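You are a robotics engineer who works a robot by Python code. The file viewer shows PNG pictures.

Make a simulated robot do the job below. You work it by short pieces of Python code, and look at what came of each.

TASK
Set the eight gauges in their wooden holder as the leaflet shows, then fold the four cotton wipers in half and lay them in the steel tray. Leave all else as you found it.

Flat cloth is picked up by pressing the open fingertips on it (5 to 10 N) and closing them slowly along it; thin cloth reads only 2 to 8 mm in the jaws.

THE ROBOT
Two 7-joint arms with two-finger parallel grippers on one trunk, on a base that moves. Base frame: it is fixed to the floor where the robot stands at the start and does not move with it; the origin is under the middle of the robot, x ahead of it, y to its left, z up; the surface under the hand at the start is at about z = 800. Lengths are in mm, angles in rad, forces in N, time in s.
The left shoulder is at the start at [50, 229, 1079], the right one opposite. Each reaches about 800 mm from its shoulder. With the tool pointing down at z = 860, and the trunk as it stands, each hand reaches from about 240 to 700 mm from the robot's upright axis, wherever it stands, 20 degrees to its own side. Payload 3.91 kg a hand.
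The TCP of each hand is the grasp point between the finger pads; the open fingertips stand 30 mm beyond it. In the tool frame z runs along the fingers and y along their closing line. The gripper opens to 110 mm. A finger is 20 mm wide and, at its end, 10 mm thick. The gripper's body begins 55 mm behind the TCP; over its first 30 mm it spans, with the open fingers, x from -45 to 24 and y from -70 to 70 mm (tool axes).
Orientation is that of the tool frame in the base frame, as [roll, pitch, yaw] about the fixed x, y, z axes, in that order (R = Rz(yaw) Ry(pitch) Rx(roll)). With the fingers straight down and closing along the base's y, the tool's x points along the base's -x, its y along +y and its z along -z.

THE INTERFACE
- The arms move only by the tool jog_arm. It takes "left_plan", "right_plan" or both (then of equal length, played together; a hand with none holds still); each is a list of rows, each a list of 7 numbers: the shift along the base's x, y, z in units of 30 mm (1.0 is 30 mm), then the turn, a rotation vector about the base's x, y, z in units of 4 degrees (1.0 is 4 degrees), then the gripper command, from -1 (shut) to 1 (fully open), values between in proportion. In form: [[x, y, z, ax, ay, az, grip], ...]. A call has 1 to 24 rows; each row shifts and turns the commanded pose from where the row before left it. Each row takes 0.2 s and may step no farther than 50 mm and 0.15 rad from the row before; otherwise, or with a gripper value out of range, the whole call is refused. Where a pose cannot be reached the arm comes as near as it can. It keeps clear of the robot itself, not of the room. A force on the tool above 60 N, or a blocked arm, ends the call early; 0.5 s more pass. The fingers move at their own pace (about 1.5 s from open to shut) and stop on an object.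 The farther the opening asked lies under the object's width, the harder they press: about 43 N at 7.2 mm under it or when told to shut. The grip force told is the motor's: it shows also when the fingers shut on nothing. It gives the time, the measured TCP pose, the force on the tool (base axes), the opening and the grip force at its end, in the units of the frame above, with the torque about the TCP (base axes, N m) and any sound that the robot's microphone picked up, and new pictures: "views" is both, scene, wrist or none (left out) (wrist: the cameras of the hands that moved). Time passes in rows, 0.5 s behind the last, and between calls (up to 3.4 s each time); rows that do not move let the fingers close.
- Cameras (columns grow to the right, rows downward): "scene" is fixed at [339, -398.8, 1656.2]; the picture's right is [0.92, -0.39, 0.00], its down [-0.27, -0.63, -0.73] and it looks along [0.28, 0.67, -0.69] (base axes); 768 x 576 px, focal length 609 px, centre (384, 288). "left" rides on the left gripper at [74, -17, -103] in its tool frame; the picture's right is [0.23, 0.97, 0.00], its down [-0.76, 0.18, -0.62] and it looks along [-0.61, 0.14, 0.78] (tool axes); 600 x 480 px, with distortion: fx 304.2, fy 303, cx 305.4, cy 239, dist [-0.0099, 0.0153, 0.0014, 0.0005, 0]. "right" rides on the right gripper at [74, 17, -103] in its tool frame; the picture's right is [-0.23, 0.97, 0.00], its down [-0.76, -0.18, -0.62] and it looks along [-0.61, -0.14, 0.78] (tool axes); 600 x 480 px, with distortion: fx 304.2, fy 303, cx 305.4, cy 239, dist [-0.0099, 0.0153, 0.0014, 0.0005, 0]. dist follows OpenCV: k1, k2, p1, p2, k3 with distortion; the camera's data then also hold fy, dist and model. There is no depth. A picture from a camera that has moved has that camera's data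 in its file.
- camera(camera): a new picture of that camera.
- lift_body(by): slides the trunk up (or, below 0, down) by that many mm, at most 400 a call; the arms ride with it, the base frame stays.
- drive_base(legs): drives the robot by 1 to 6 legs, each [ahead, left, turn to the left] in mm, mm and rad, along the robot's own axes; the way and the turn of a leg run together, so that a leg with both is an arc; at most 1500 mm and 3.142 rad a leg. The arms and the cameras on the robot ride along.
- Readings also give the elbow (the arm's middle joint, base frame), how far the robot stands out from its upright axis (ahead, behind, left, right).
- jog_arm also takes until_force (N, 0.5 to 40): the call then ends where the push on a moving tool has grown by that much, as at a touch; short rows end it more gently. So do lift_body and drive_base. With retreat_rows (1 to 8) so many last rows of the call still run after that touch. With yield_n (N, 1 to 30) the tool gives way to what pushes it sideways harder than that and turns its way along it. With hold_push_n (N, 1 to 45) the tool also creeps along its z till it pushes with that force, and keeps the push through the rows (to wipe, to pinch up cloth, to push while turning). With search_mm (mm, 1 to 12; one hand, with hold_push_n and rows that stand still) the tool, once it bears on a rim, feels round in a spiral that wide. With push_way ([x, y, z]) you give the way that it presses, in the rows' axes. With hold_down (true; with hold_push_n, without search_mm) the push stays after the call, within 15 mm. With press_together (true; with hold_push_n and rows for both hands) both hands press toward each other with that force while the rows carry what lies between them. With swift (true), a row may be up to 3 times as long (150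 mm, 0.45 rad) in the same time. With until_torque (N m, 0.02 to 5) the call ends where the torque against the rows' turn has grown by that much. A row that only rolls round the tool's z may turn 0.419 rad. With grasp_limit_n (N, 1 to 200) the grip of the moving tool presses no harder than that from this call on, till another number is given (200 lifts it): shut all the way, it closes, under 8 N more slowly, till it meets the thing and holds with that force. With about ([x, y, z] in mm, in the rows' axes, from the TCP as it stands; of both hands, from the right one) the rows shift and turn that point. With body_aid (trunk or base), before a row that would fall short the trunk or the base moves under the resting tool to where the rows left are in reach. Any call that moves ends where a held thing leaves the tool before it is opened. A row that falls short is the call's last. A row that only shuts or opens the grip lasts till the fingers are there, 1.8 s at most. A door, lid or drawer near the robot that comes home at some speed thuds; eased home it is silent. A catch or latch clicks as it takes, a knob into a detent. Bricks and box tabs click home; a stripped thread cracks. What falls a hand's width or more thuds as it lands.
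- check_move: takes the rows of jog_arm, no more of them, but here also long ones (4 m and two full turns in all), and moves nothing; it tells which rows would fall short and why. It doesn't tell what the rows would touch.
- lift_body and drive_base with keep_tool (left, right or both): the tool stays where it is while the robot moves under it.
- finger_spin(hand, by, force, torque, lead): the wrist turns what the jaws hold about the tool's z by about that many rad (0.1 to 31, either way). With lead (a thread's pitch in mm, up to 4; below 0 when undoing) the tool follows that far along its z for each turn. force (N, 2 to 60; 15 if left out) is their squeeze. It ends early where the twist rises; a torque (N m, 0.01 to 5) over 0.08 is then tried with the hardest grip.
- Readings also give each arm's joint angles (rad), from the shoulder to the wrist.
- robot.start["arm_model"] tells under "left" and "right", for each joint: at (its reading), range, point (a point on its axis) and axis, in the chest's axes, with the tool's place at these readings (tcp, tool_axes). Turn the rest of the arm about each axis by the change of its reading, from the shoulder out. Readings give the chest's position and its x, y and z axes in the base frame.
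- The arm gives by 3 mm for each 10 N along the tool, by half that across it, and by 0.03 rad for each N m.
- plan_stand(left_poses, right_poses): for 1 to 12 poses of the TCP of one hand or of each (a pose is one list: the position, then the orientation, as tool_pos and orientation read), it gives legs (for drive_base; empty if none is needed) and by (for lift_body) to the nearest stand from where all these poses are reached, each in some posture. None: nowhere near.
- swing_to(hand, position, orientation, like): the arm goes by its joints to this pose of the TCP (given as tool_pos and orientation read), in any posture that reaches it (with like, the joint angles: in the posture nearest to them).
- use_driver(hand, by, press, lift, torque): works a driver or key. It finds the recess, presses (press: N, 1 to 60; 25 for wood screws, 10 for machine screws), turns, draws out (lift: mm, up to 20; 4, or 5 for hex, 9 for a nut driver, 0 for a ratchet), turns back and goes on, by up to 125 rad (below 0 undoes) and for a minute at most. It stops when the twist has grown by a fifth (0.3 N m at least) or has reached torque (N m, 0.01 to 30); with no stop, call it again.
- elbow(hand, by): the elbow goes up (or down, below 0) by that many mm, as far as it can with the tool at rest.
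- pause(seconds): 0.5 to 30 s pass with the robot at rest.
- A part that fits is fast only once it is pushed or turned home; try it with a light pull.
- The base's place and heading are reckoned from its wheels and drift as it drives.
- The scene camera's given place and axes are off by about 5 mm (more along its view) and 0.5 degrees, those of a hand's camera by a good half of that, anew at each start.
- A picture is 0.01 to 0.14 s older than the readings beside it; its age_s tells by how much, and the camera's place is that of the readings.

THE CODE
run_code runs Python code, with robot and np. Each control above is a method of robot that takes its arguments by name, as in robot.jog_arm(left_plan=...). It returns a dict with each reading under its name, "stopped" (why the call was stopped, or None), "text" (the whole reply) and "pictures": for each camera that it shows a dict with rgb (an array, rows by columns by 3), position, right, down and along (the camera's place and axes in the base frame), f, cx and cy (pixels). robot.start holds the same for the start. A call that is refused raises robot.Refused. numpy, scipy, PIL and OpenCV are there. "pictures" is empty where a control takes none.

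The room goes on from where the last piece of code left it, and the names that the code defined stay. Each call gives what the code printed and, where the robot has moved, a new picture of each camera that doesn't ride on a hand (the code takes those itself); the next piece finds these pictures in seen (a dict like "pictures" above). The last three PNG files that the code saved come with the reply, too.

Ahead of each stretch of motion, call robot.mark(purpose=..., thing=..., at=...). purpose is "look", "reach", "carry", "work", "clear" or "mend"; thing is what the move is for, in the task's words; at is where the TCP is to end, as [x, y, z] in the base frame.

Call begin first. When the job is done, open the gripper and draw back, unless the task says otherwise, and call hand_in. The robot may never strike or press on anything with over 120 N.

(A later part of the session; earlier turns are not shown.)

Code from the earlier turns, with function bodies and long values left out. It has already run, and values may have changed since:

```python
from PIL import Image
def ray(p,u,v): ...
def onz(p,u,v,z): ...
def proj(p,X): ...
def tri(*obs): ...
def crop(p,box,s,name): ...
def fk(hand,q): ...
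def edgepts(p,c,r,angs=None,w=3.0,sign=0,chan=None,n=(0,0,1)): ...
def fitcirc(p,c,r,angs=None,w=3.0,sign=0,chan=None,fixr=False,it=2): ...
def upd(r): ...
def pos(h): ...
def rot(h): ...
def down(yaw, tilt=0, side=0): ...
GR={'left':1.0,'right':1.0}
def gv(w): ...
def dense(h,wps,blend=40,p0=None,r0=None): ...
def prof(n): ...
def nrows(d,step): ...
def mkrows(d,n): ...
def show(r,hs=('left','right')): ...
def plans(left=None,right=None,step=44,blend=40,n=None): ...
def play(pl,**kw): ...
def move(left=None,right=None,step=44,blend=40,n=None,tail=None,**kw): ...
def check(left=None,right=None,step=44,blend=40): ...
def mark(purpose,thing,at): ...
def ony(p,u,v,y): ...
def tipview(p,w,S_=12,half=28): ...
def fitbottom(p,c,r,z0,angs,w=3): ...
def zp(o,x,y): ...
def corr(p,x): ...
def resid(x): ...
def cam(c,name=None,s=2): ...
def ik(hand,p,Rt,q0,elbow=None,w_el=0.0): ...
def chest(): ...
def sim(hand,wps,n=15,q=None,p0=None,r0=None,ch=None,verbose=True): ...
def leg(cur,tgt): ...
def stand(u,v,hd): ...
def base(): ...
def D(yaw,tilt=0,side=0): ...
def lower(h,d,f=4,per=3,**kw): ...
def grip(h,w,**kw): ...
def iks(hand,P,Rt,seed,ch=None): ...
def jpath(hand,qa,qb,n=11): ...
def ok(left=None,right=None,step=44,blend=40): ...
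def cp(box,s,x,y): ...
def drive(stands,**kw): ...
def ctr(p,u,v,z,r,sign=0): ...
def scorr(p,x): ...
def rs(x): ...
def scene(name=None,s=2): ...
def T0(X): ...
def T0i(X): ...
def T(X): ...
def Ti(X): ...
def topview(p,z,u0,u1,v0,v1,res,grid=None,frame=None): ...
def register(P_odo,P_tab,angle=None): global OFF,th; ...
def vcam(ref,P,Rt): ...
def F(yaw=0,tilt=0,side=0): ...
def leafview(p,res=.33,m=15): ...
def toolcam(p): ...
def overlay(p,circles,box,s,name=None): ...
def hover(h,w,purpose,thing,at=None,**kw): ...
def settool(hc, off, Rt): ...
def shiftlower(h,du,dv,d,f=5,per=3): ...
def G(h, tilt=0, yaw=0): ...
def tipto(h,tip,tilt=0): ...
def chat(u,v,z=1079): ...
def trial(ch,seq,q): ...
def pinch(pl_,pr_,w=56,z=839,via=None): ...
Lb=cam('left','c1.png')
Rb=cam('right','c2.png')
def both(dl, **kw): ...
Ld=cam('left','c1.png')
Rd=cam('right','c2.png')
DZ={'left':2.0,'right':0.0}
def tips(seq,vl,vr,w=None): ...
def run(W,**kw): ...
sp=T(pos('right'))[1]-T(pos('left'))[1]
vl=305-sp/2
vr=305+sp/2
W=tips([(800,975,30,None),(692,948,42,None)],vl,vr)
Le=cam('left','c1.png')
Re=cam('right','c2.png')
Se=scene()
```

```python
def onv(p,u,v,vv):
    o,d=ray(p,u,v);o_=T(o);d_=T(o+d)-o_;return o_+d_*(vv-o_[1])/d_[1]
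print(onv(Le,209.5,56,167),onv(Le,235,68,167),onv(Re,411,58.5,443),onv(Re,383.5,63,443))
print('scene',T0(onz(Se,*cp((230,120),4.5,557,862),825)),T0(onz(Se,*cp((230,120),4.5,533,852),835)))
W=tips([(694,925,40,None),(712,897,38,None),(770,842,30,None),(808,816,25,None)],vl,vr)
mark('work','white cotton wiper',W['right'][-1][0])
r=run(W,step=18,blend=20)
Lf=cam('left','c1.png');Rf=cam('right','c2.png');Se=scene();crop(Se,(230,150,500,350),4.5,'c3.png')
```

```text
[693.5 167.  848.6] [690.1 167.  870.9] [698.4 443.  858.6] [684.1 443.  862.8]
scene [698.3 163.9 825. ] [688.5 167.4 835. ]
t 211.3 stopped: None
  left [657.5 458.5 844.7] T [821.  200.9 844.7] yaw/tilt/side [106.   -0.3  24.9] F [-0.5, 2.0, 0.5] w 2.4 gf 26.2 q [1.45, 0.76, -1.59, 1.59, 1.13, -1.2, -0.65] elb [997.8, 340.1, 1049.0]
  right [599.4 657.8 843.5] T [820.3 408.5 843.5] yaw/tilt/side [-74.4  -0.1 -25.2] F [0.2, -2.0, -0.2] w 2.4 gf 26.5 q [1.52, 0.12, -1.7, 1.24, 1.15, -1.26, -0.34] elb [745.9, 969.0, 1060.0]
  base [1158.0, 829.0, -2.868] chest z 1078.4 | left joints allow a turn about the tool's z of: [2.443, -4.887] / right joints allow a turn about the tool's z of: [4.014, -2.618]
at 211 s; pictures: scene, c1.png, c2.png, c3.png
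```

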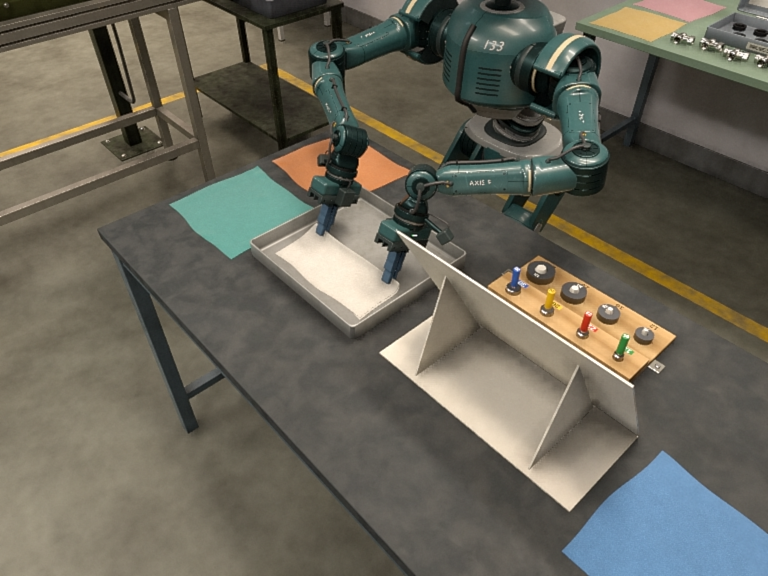

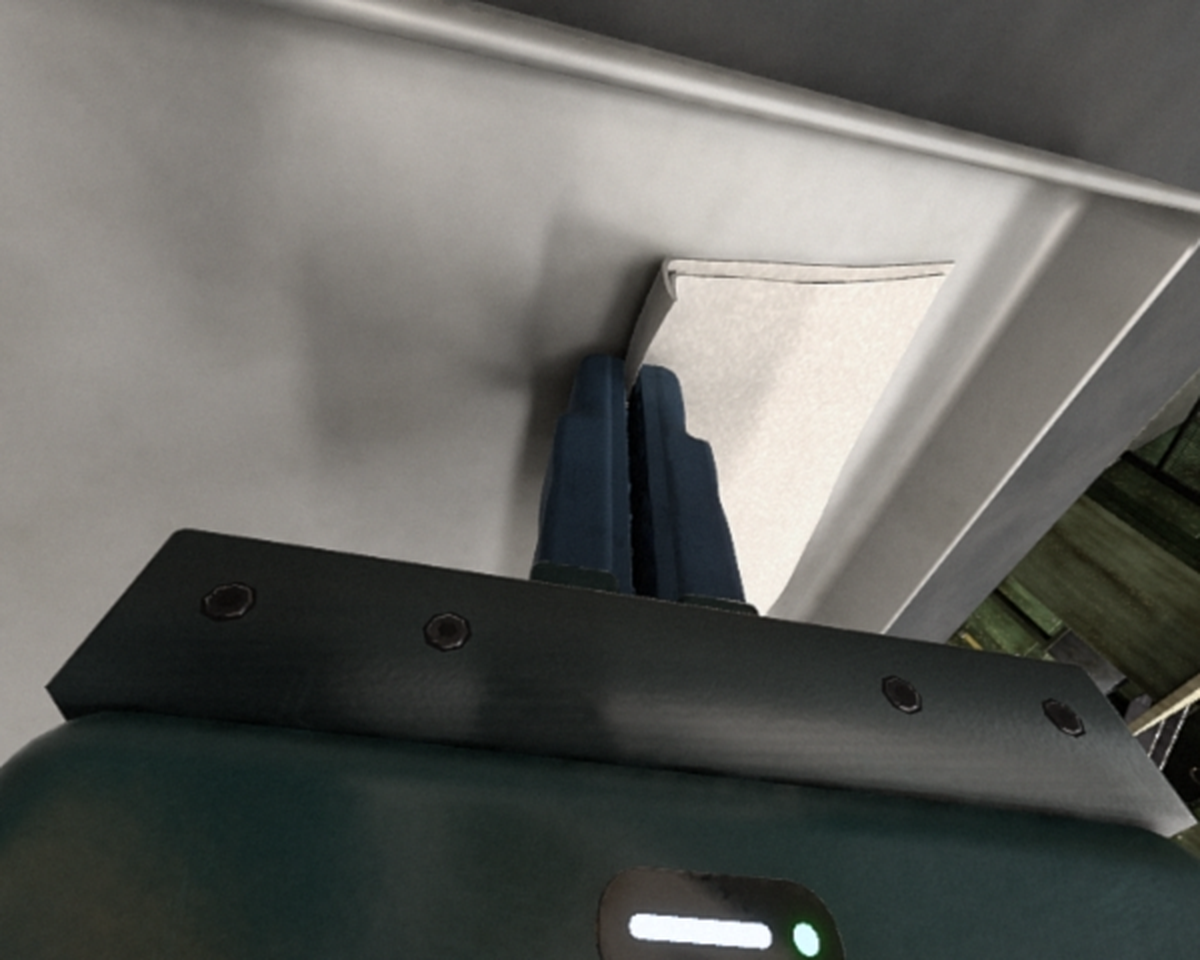

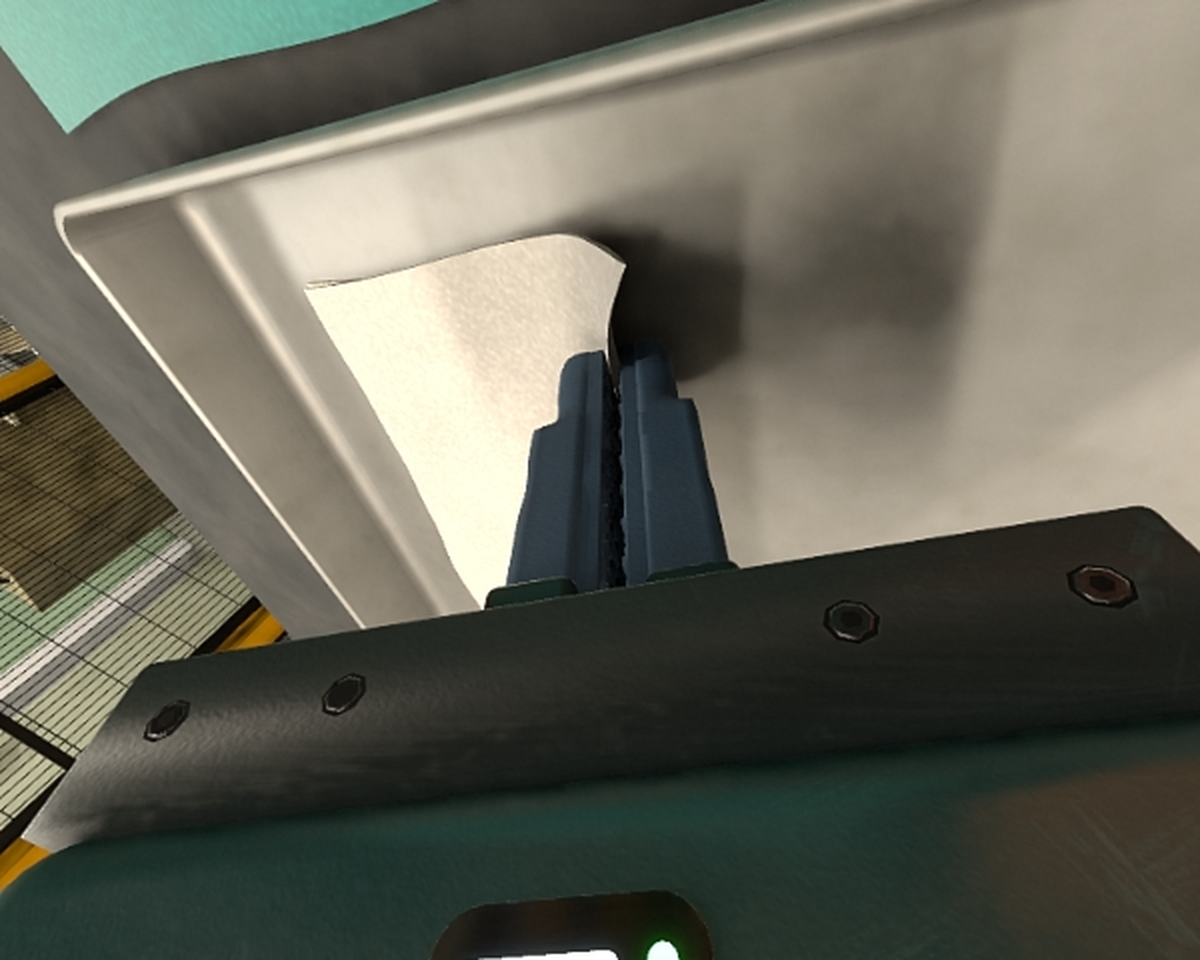

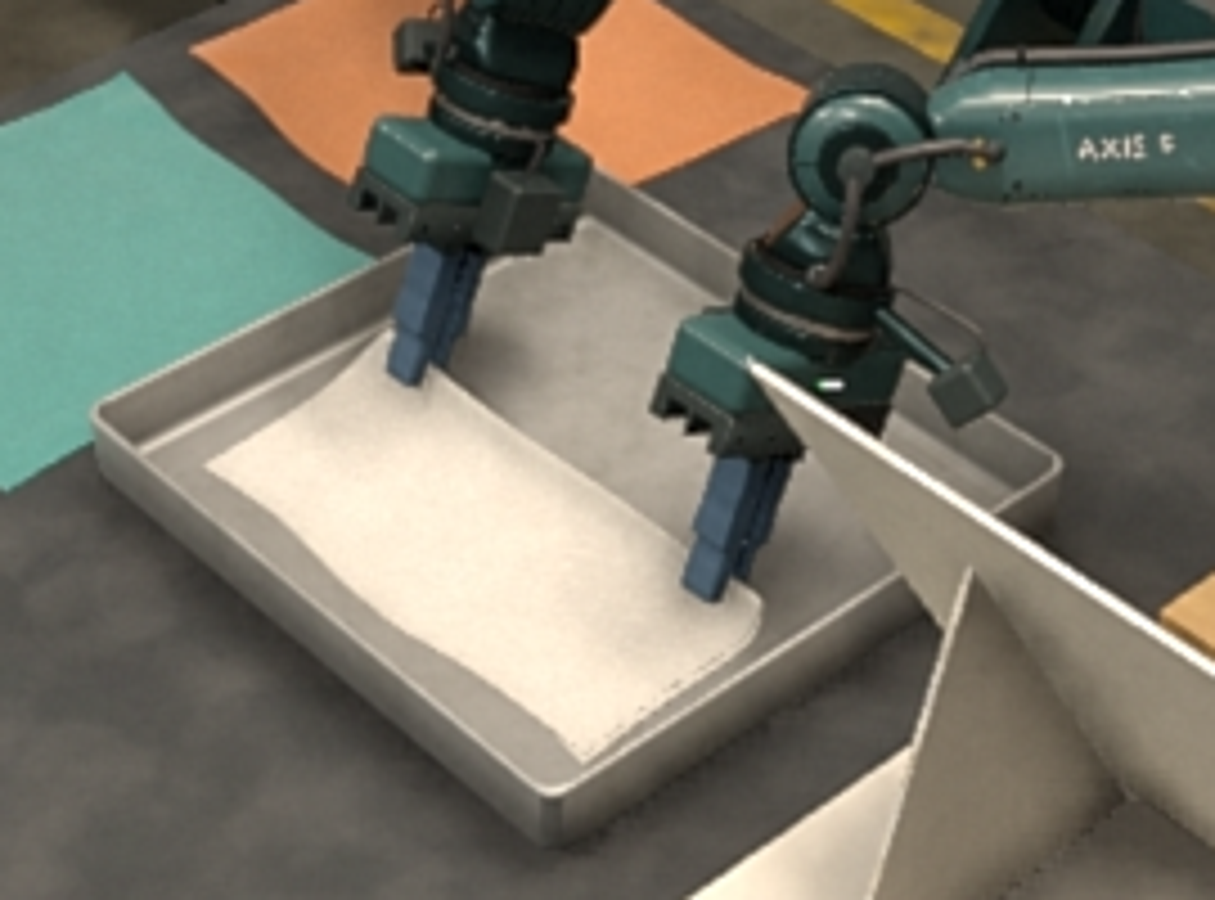

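```python
def release(u,z,tilt,vl,vr,then):
    W=tips([(u+5,z+3,tilt,26)],vl,vr)
    pl=plans(W['left'],W['right'],n=4)
    for h in pl:
        for i,row in enumerate(pl[h]): row[6]=gv([12,20,26,26][i])
    GR['left']=GR['right']=gv(26)
    W1=tips([(u+5,z+3,tilt,26),(u+28,z+55,tilt-4,34)],vl,vr)
    D_={h:dense(h,W1[h][1:]+then[h],50,W1[h][0][0],W1[h][0][1]) for h in W1}
    n=max(nrows(d,42) for d in D_.values())
    for h in D_: pl[h+'_plan']+=mkrows(D_[h],n)
    if len(pl['left_plan'])<=24:
        t=robot.check_move(**{h:[[float(x) for x in row] for row in v] for h,v in pl.items()})['text']
        if 'every row' not in t: print(t);GR['left']=GR['right']=-1;return None
    return play(pl)
then={'left':[(Ti([1033,505,975]),G('left'),56)],'right':[(Ti([1033,722,975]),G('right'),56)]}
mark('clear','white cotton wiper',then['right'][-1][0])
r=release(808,816,25,vl,vr,then)
Lg=cam('left','c1.png');Rg=cam('right','c2.png')
Image.fromarray(np.hstack([topview(p,803,560,1220,300,860,.9,50) for p in (Rg,Lg)])).save('c3.png')
```

```text
t 215.2 stopped: None
  left [777.2 809.5 974.9] T [1033.   505.2  974.9] yaw/tilt/side [106.2   0.1  -0.1] F [0.2, -0.4, 0.5] w 57.0 gf 0.1 q [1.68, 0.01, -1.41, 1.58, 1.69, -1.73, 0.03] elb [871.0, 526.9, 1116.1]
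  right [ 717.4 1018.1  974.6] T [1033.2  722.2  974.6] yaw/tilt/side [-73.8   0.1   0.1] F [-0.3, -0.4, 0.3] w 55.6 gf 0.1 q [1.76, 1.22, -1.48, 2.08, 1.76, -1.77, -0.7] elb [854.0, 1277.9, 1103.0]
  base [1158.0, 829.0, -2.868] chest z 1078.1 | left joints allow a turn about the tool's z of: [2.967, -2.967] / right joints allow a turn about the tool's z of: [3.665, -2.269]
at 215 s; pictures: scene, c1.png, c2.png, c3.png
```

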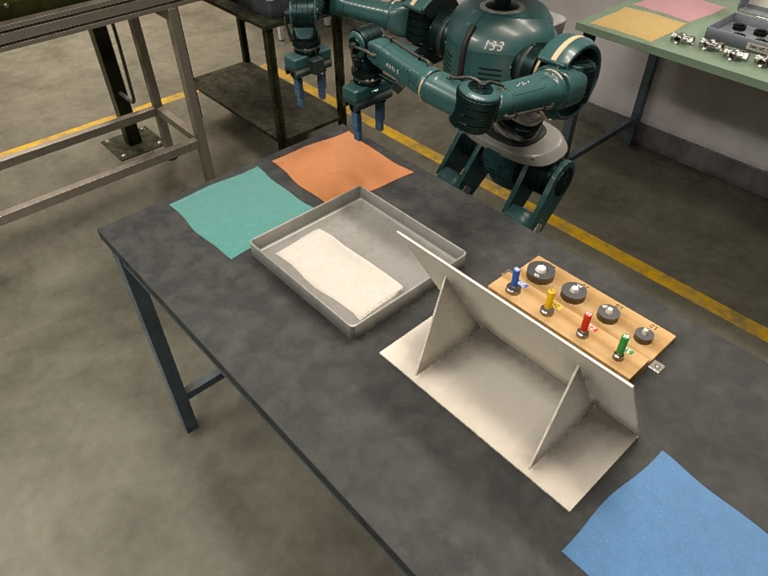

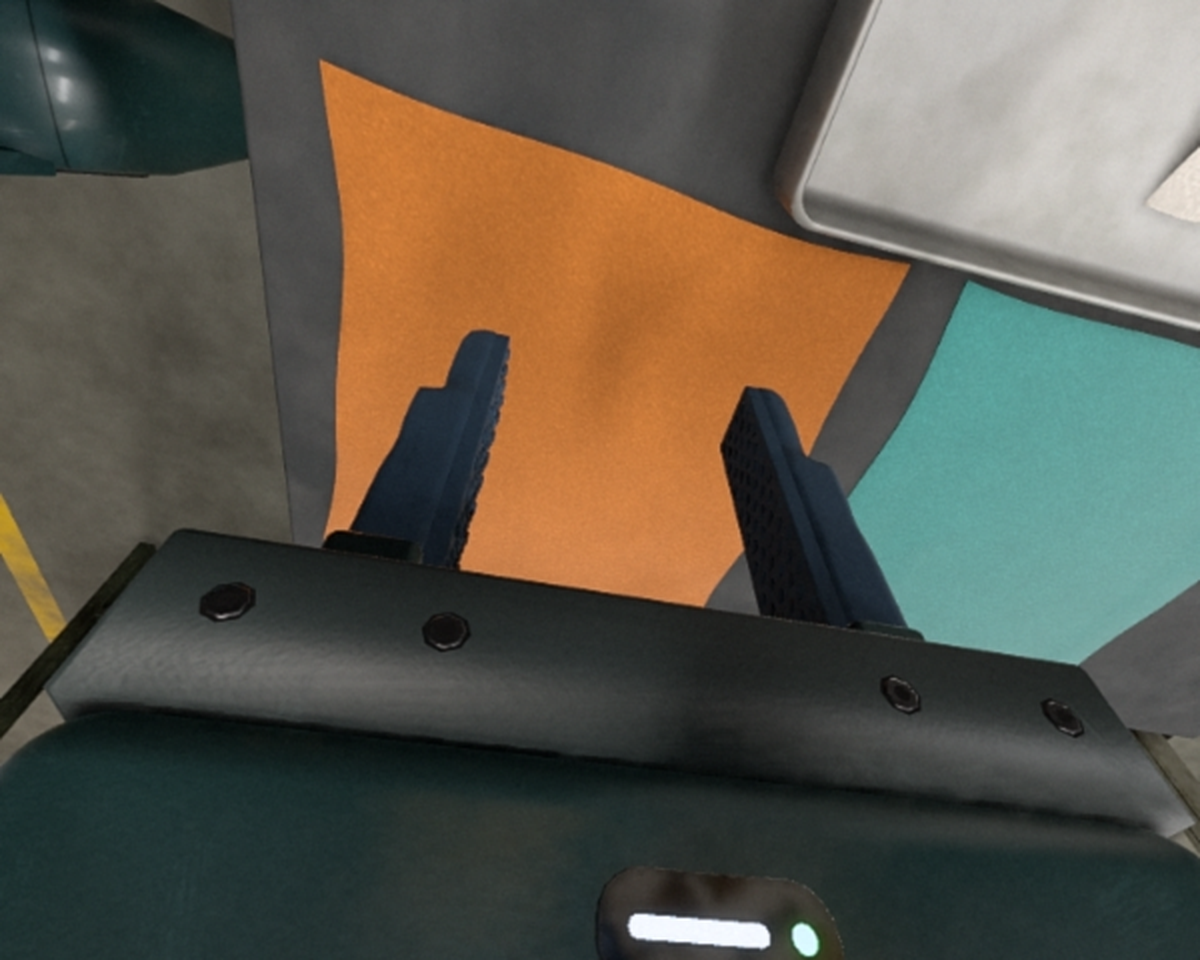

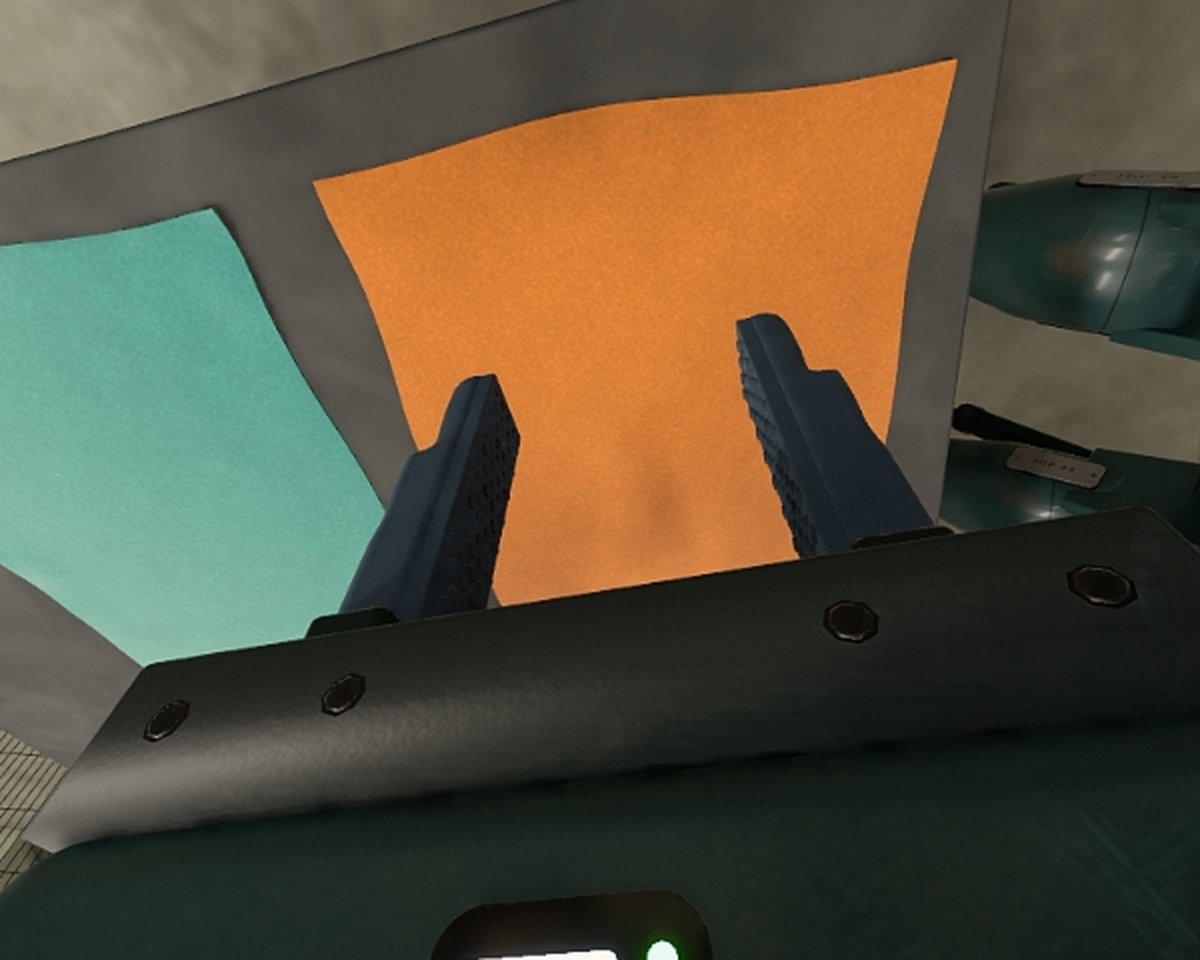

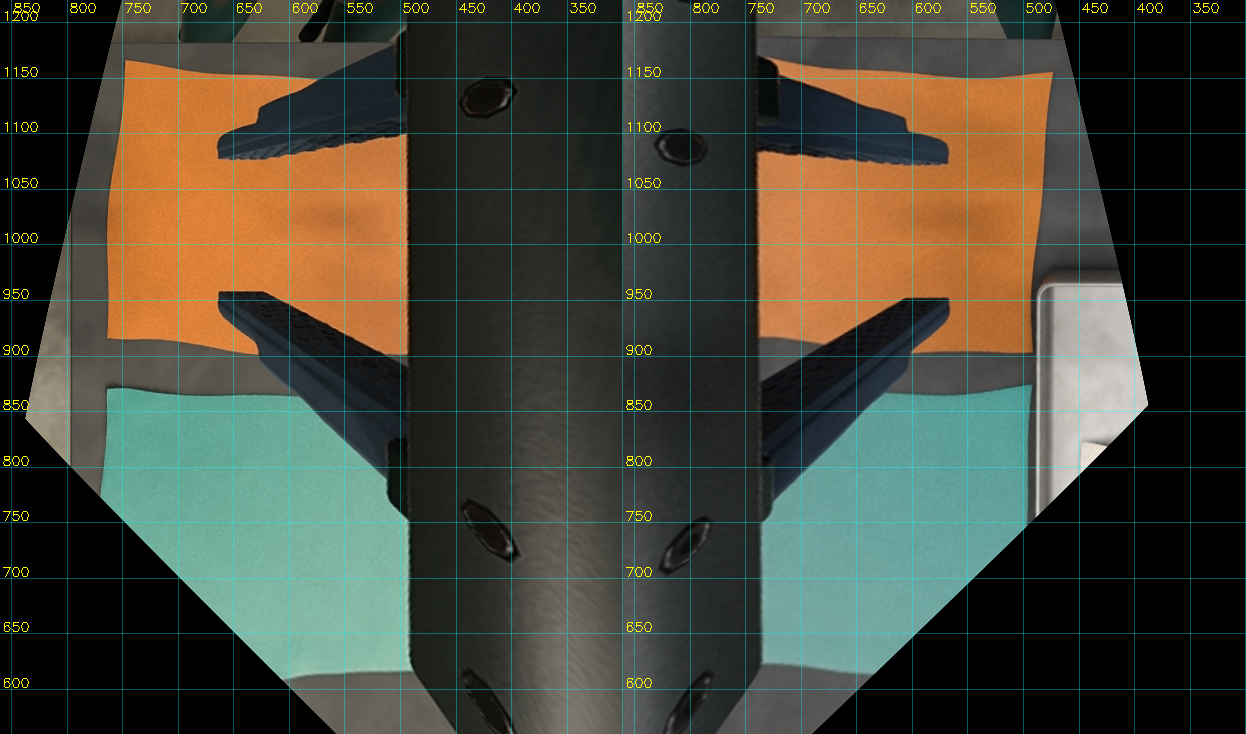

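```python
mark('reach','orange cotton wiper',Ti([1038.5,728,833]))
r=pinch((1027.5,519),(1038.5,728),z=838)
Lh=cam('left','c1.png');Rh=cam('right','c2.png')
Se=scene();Image.fromarray(topview(Se,808,620,1020,80,520,.5,50,frame=T0i)).save('c3.png')
```

```text
t 216.9 stopped: None
  left [768.  820.3 837.5] T [1027.2  518.1  837.5] yaw/tilt/side [106.3   0.1  -0.1] F [0.3, -0.4, 0.6] w 57.0 gf 0.0 q [1.47, -0.02, -1.63, 1.54, 1.48, -1.51, 0.01] elb [868.0, 536.9, 1046.0]
  right [ 721.  1024.8  837.4] T [1038.5  727.6  837.4] yaw/tilt/side [-73.8  -0.1  -0.1] F [0.0, -0.3, 0.0] w 55.6 gf 0.1 q [1.51, 1.27, -1.68, 2.13, 1.46, -1.44, -0.71] elb [863.1, 1286.0, 1070.2]
  base [1158.0, 829.0, -2.868] chest z 1078.3 | left joints allow a turn about the tool's z of: [2.967, -2.967] / right joints allow a turn about the tool's z of: [3.665, -2.269]
t 221.4 stopped: None
  left [767.8 820.9 835.2] T [1027.2  518.7  835.2] yaw/tilt/side [106.1  -0.    0.3] F [0.2, -0.7, 6.7] w 2.4 gf 25.3 q [1.47, -0.02, -1.63, 1.54, 1.46, -1.51, 0.01] elb [868.1, 539.2, 1045.0]
  right [ 720.6 1023.8  832. ] T [1037.8  726.8  832. ] yaw/tilt/side [-73.8  -0.   -0.2] F [-0.6, -1.2, 6.4] w 2.4 gf 26.7 q [1.5, 1.26, -1.68, 2.12, 1.45, -1.42, -0.71] elb [863.0, 1285.1, 1066.9]
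  base [1158.0, 829.0, -2.868] chest z 1078.2 | left joints allow a turn about the tool's z of: [2.967, -2.967] / right joints allow a turn about the tool's z of: [3.665, -2.269]
at 221 s; pictures: scene, c1.png, c2.png, c3.png
```

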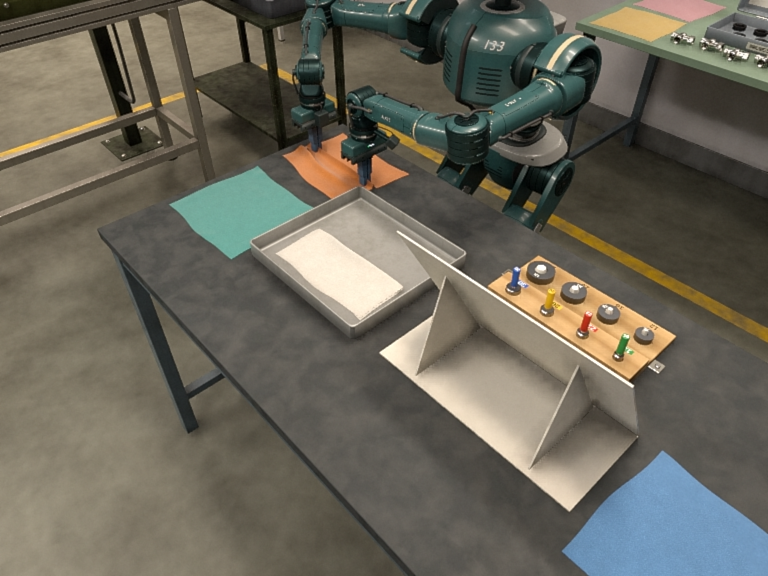

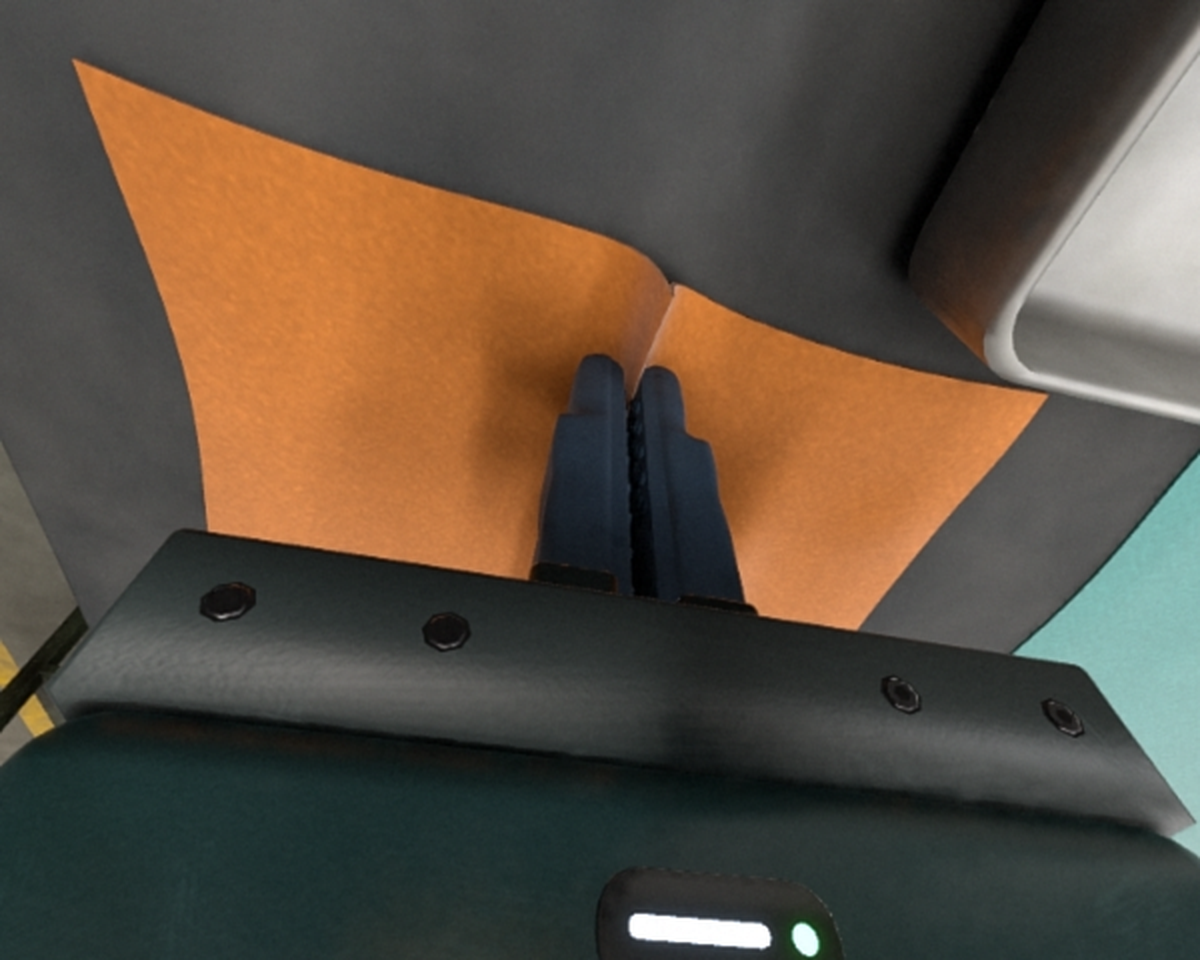

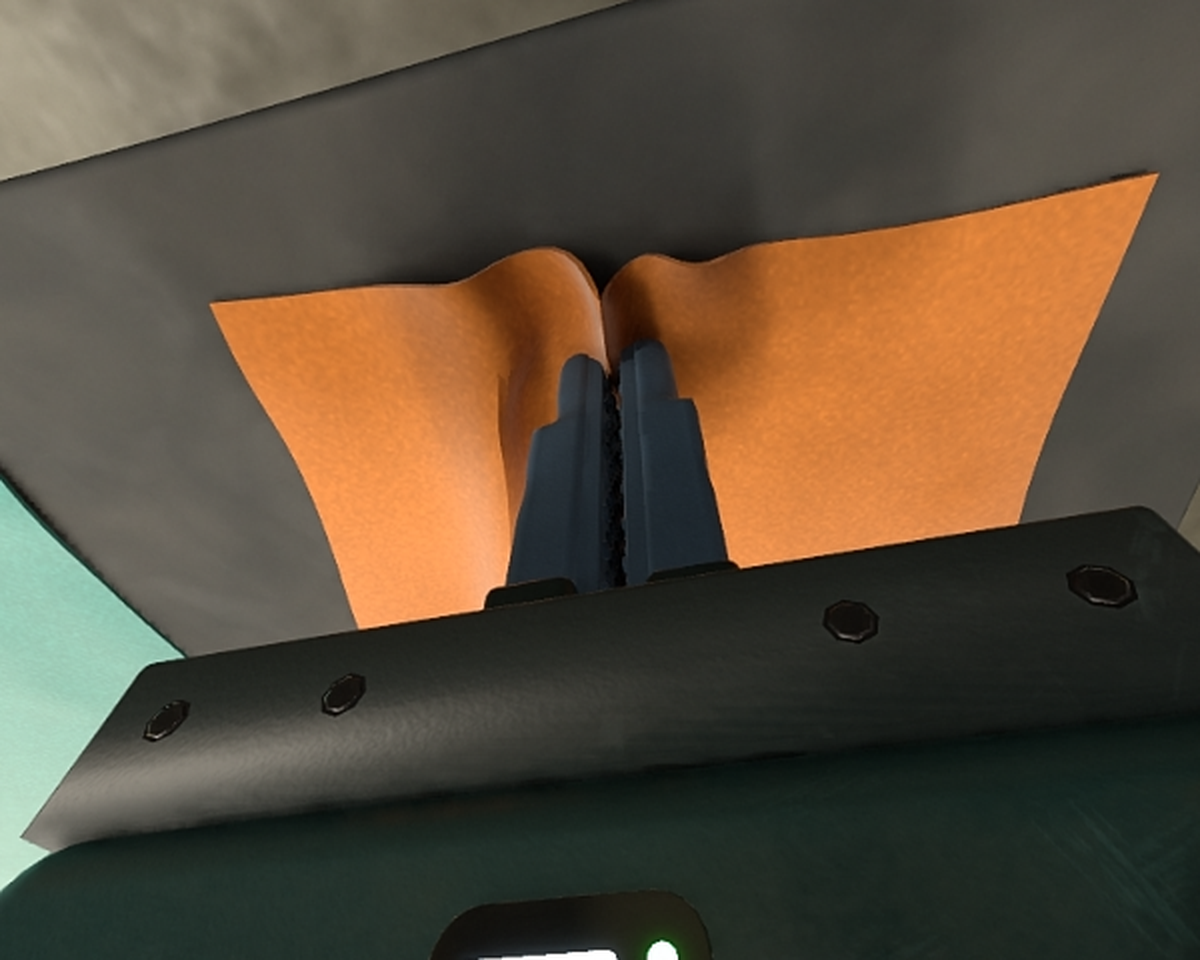

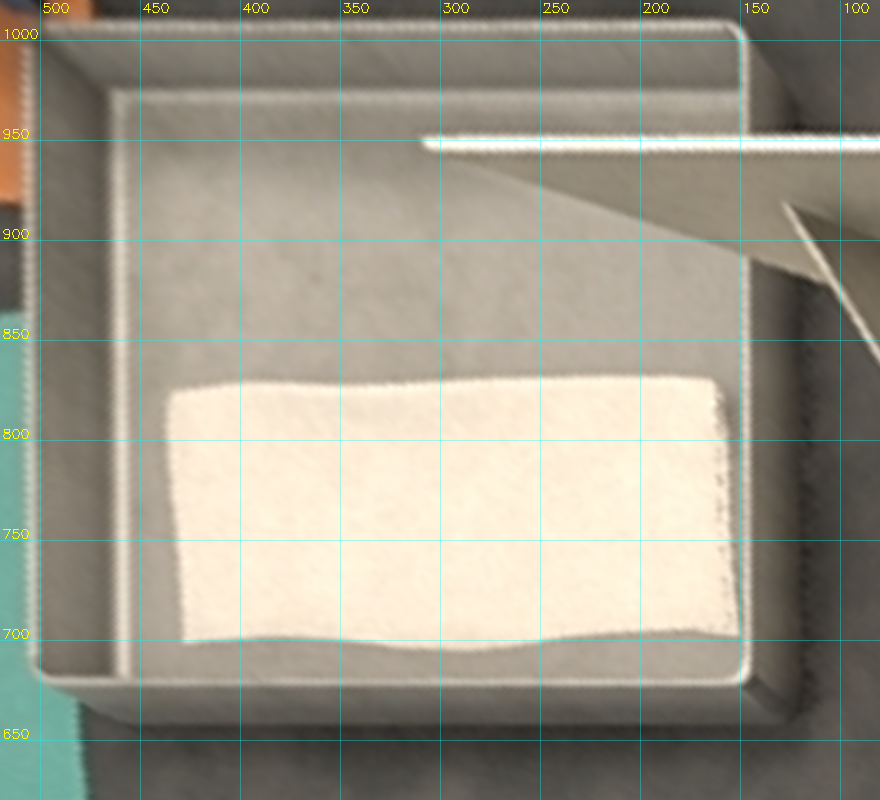

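```python
def tipof(h): return T(pos(h)+rot(h).apply([0,0,30]))
tl,tr=tipof('left'),tipof('right');sp=np.linalg.norm((tr-tl)[:2])-2;print(sp)
vl=304-sp/2;vr=304+sp/2
W=tips([(962,975,0,None),(957,945,0,None)],vl,vr)
for h,t in(('left',tl),('right',tr)): W[h]=[tipto(h,[t[0],t[1],975+DZ[h]])]+W[h]
mark('carry','orange cotton wiper',W['right'][-1][0])
r=run(W,step=28,blend=35)
Le=cam('left','c1.png');Re=cam('right','c2.png');Se=scene();crop(Se,(230,120,500,350),4.5,'c3.png')
```

```text
206.3189754496421
t 226.1 stopped: None
  left [788.  495.4 973.5] T [956.7 200.3 973.5] yaw/tilt/side [105.9  -0.4  -0.1] F [0.2, 0.0, 0.4] w 2.4 gf 24.8 q [1.65, 0.86, -1.4, 1.82, 1.68, -1.79, -0.59] elb [1024.2, 323.0, 1098.0]
  right [731.8 695.2 971.4] T [957.8 407.9 971.4] yaw/tilt/side [-73.9   0.1   0.3] F [-0.2, -0.5, 0.1] w 2.4 gf 26.3 q [1.75, 0.2, -1.54, 1.5, 1.74, -1.65, -0.26] elb [746.0, 994.0, 1134.0]
  base [1158.0, 829.0, -2.868] chest z 1078.1 | left joints allow a turn about the tool's z of: [2.269, -3.491] / right joints allow a turn about the tool's z of: [3.316, -2.618]
at 227 s; pictures: scene, c1.png, c2.png, c3.png
```

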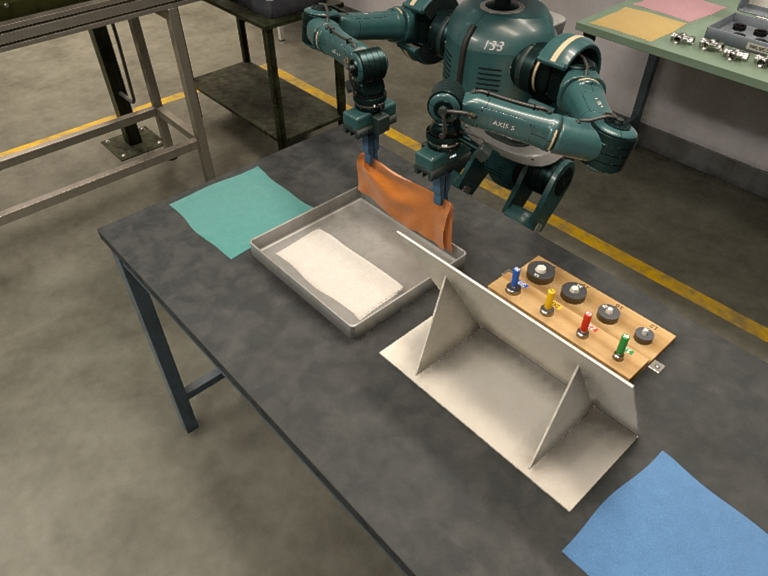

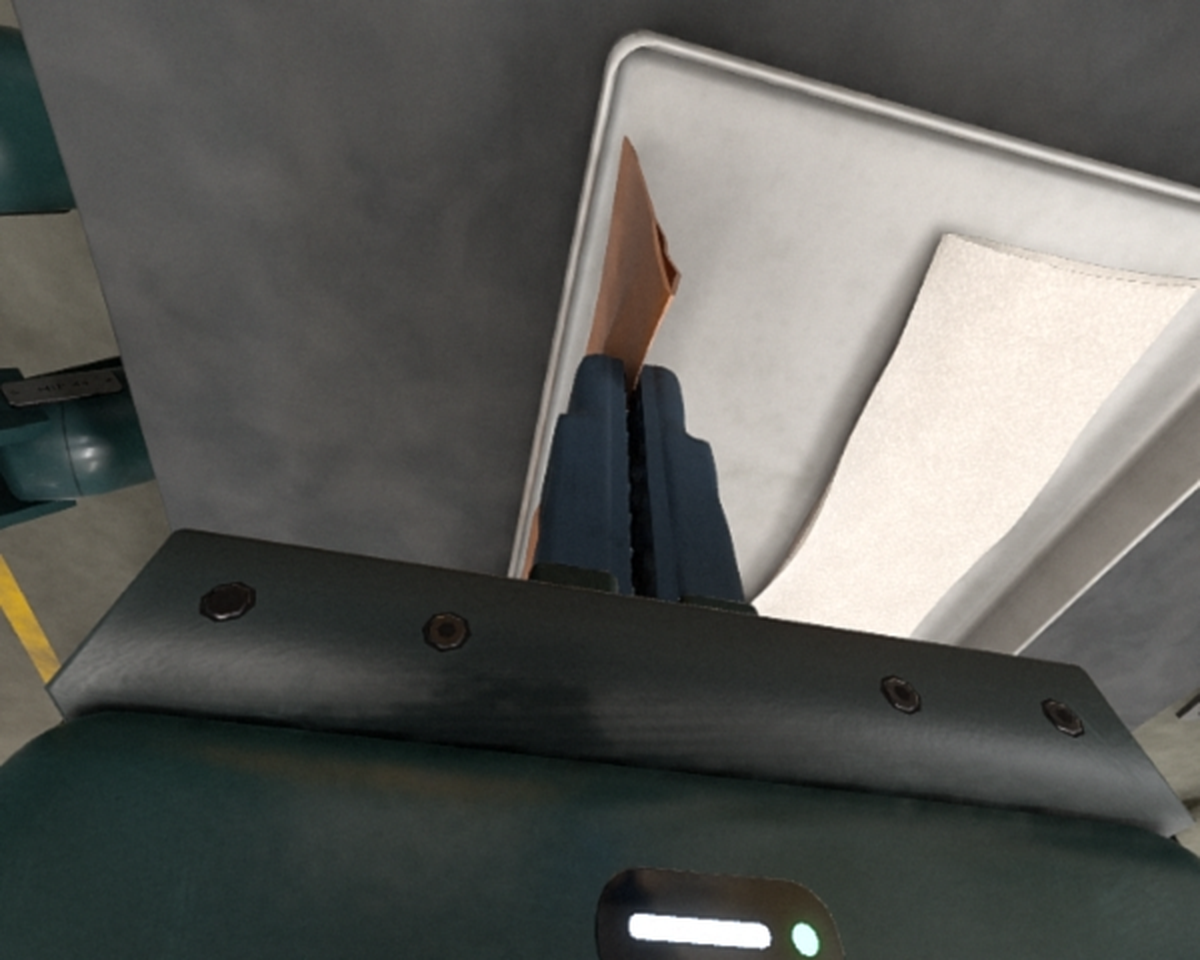

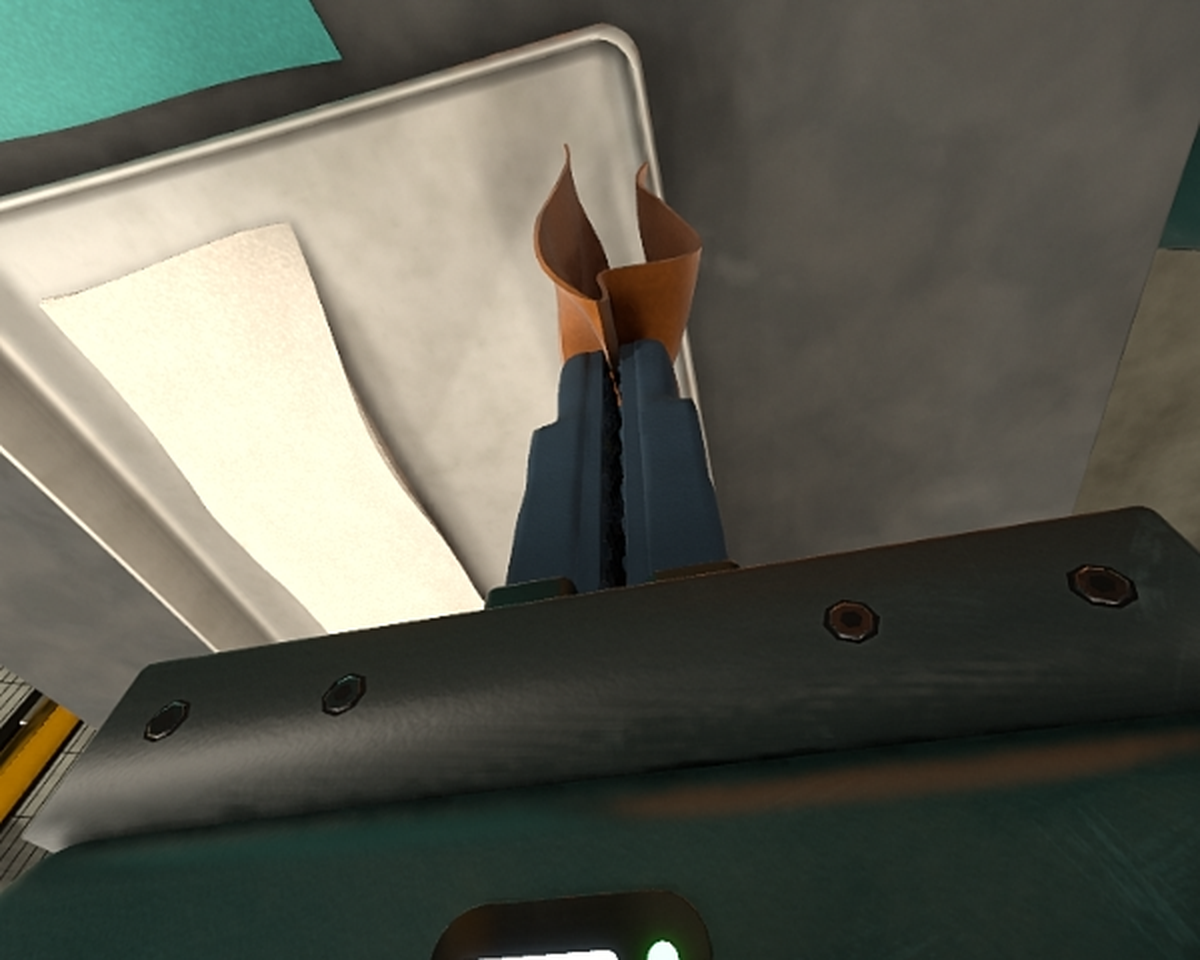

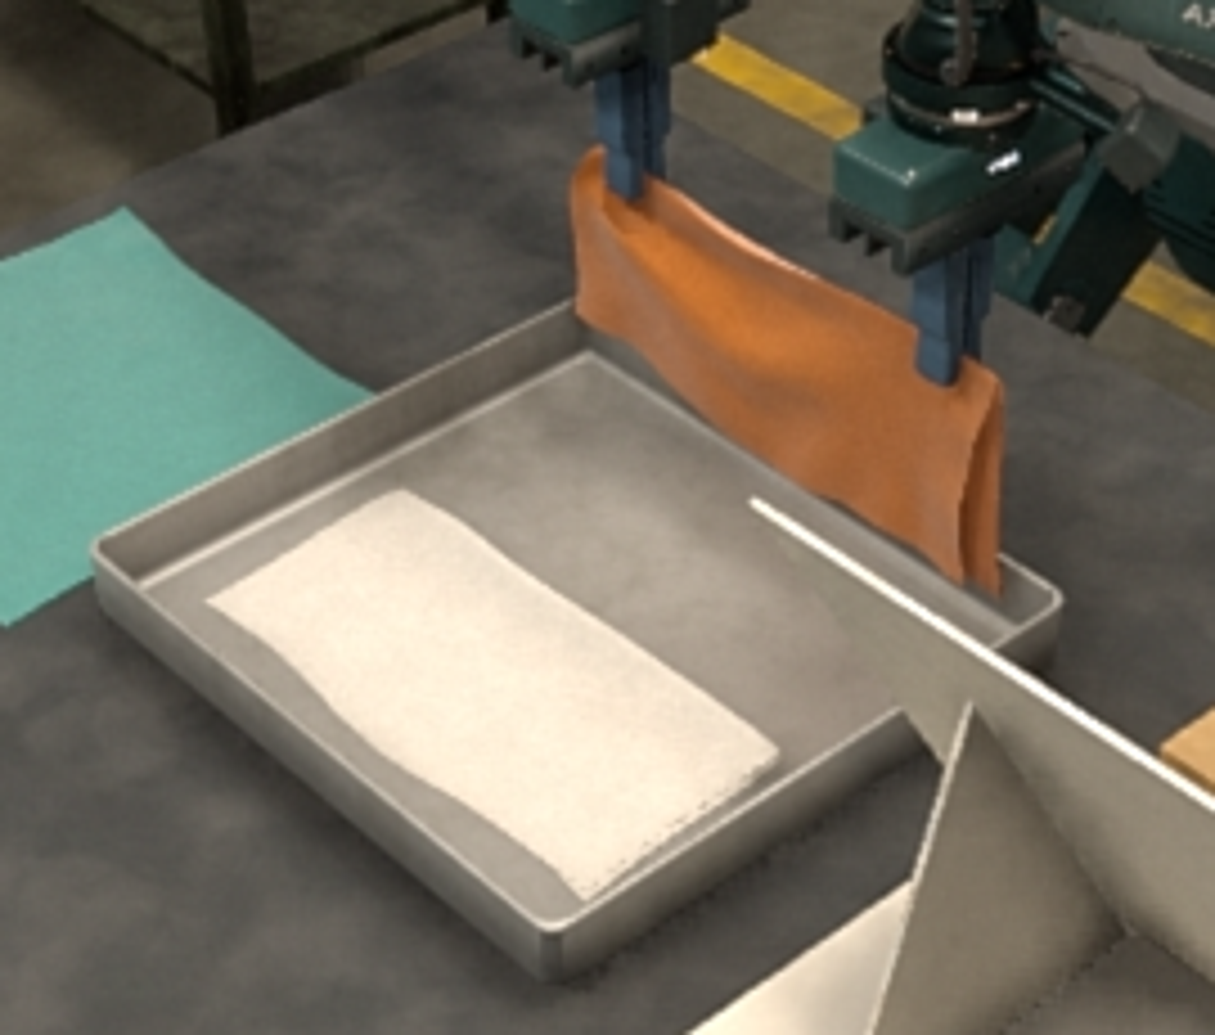

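```python
W=tips([(952,918,0,None),(930,890,-2,None),(876,840,-6,None),(846,815,-8,None)],vl,vr)
mark('work','orange cotton wiper',W['right'][-1][0])
r=run(W,step=18,blend=20)
Lf=cam('left','c1.png');Rf=cam('right','c2.png');Se=scene();crop(Se,(230,150,500,350),4.5,'c3.png')
```

```text
t 229.2 stopped: None
  left [677.3 464.2 847.2] T [841.6 200.9 847.2] yaw/tilt/side [106.1   0.3  -8. ] F [-0.2, 0.3, 0.4] w 2.4 gf 24.4 q [1.46, 0.53, -1.51, 1.11, 1.56, -1.65, -0.99] elb [945.0, 386.0, 1049.0]
  right [620.4 662.4 845.3] T [841.7 407.1 845.3] yaw/tilt/side [-74.1  -0.1   7.8] F [0.0, -0.9, 0.5] w 2.4 gf 26.3 q [1.51, -0.13, -1.63, 0.61, 1.66, -1.59, -0.84] elb [771.0, 898.1, 1058.1]
  base [1158.0, 829.0, -2.868] chest z 1078.5 | left joints allow a turn about the tool's z of: [1.92, -4.014] / right joints allow a turn about the tool's z of: [3.84, -2.094]
at 229 s; pictures: scene, c1.png, c2.png, c3.png
```

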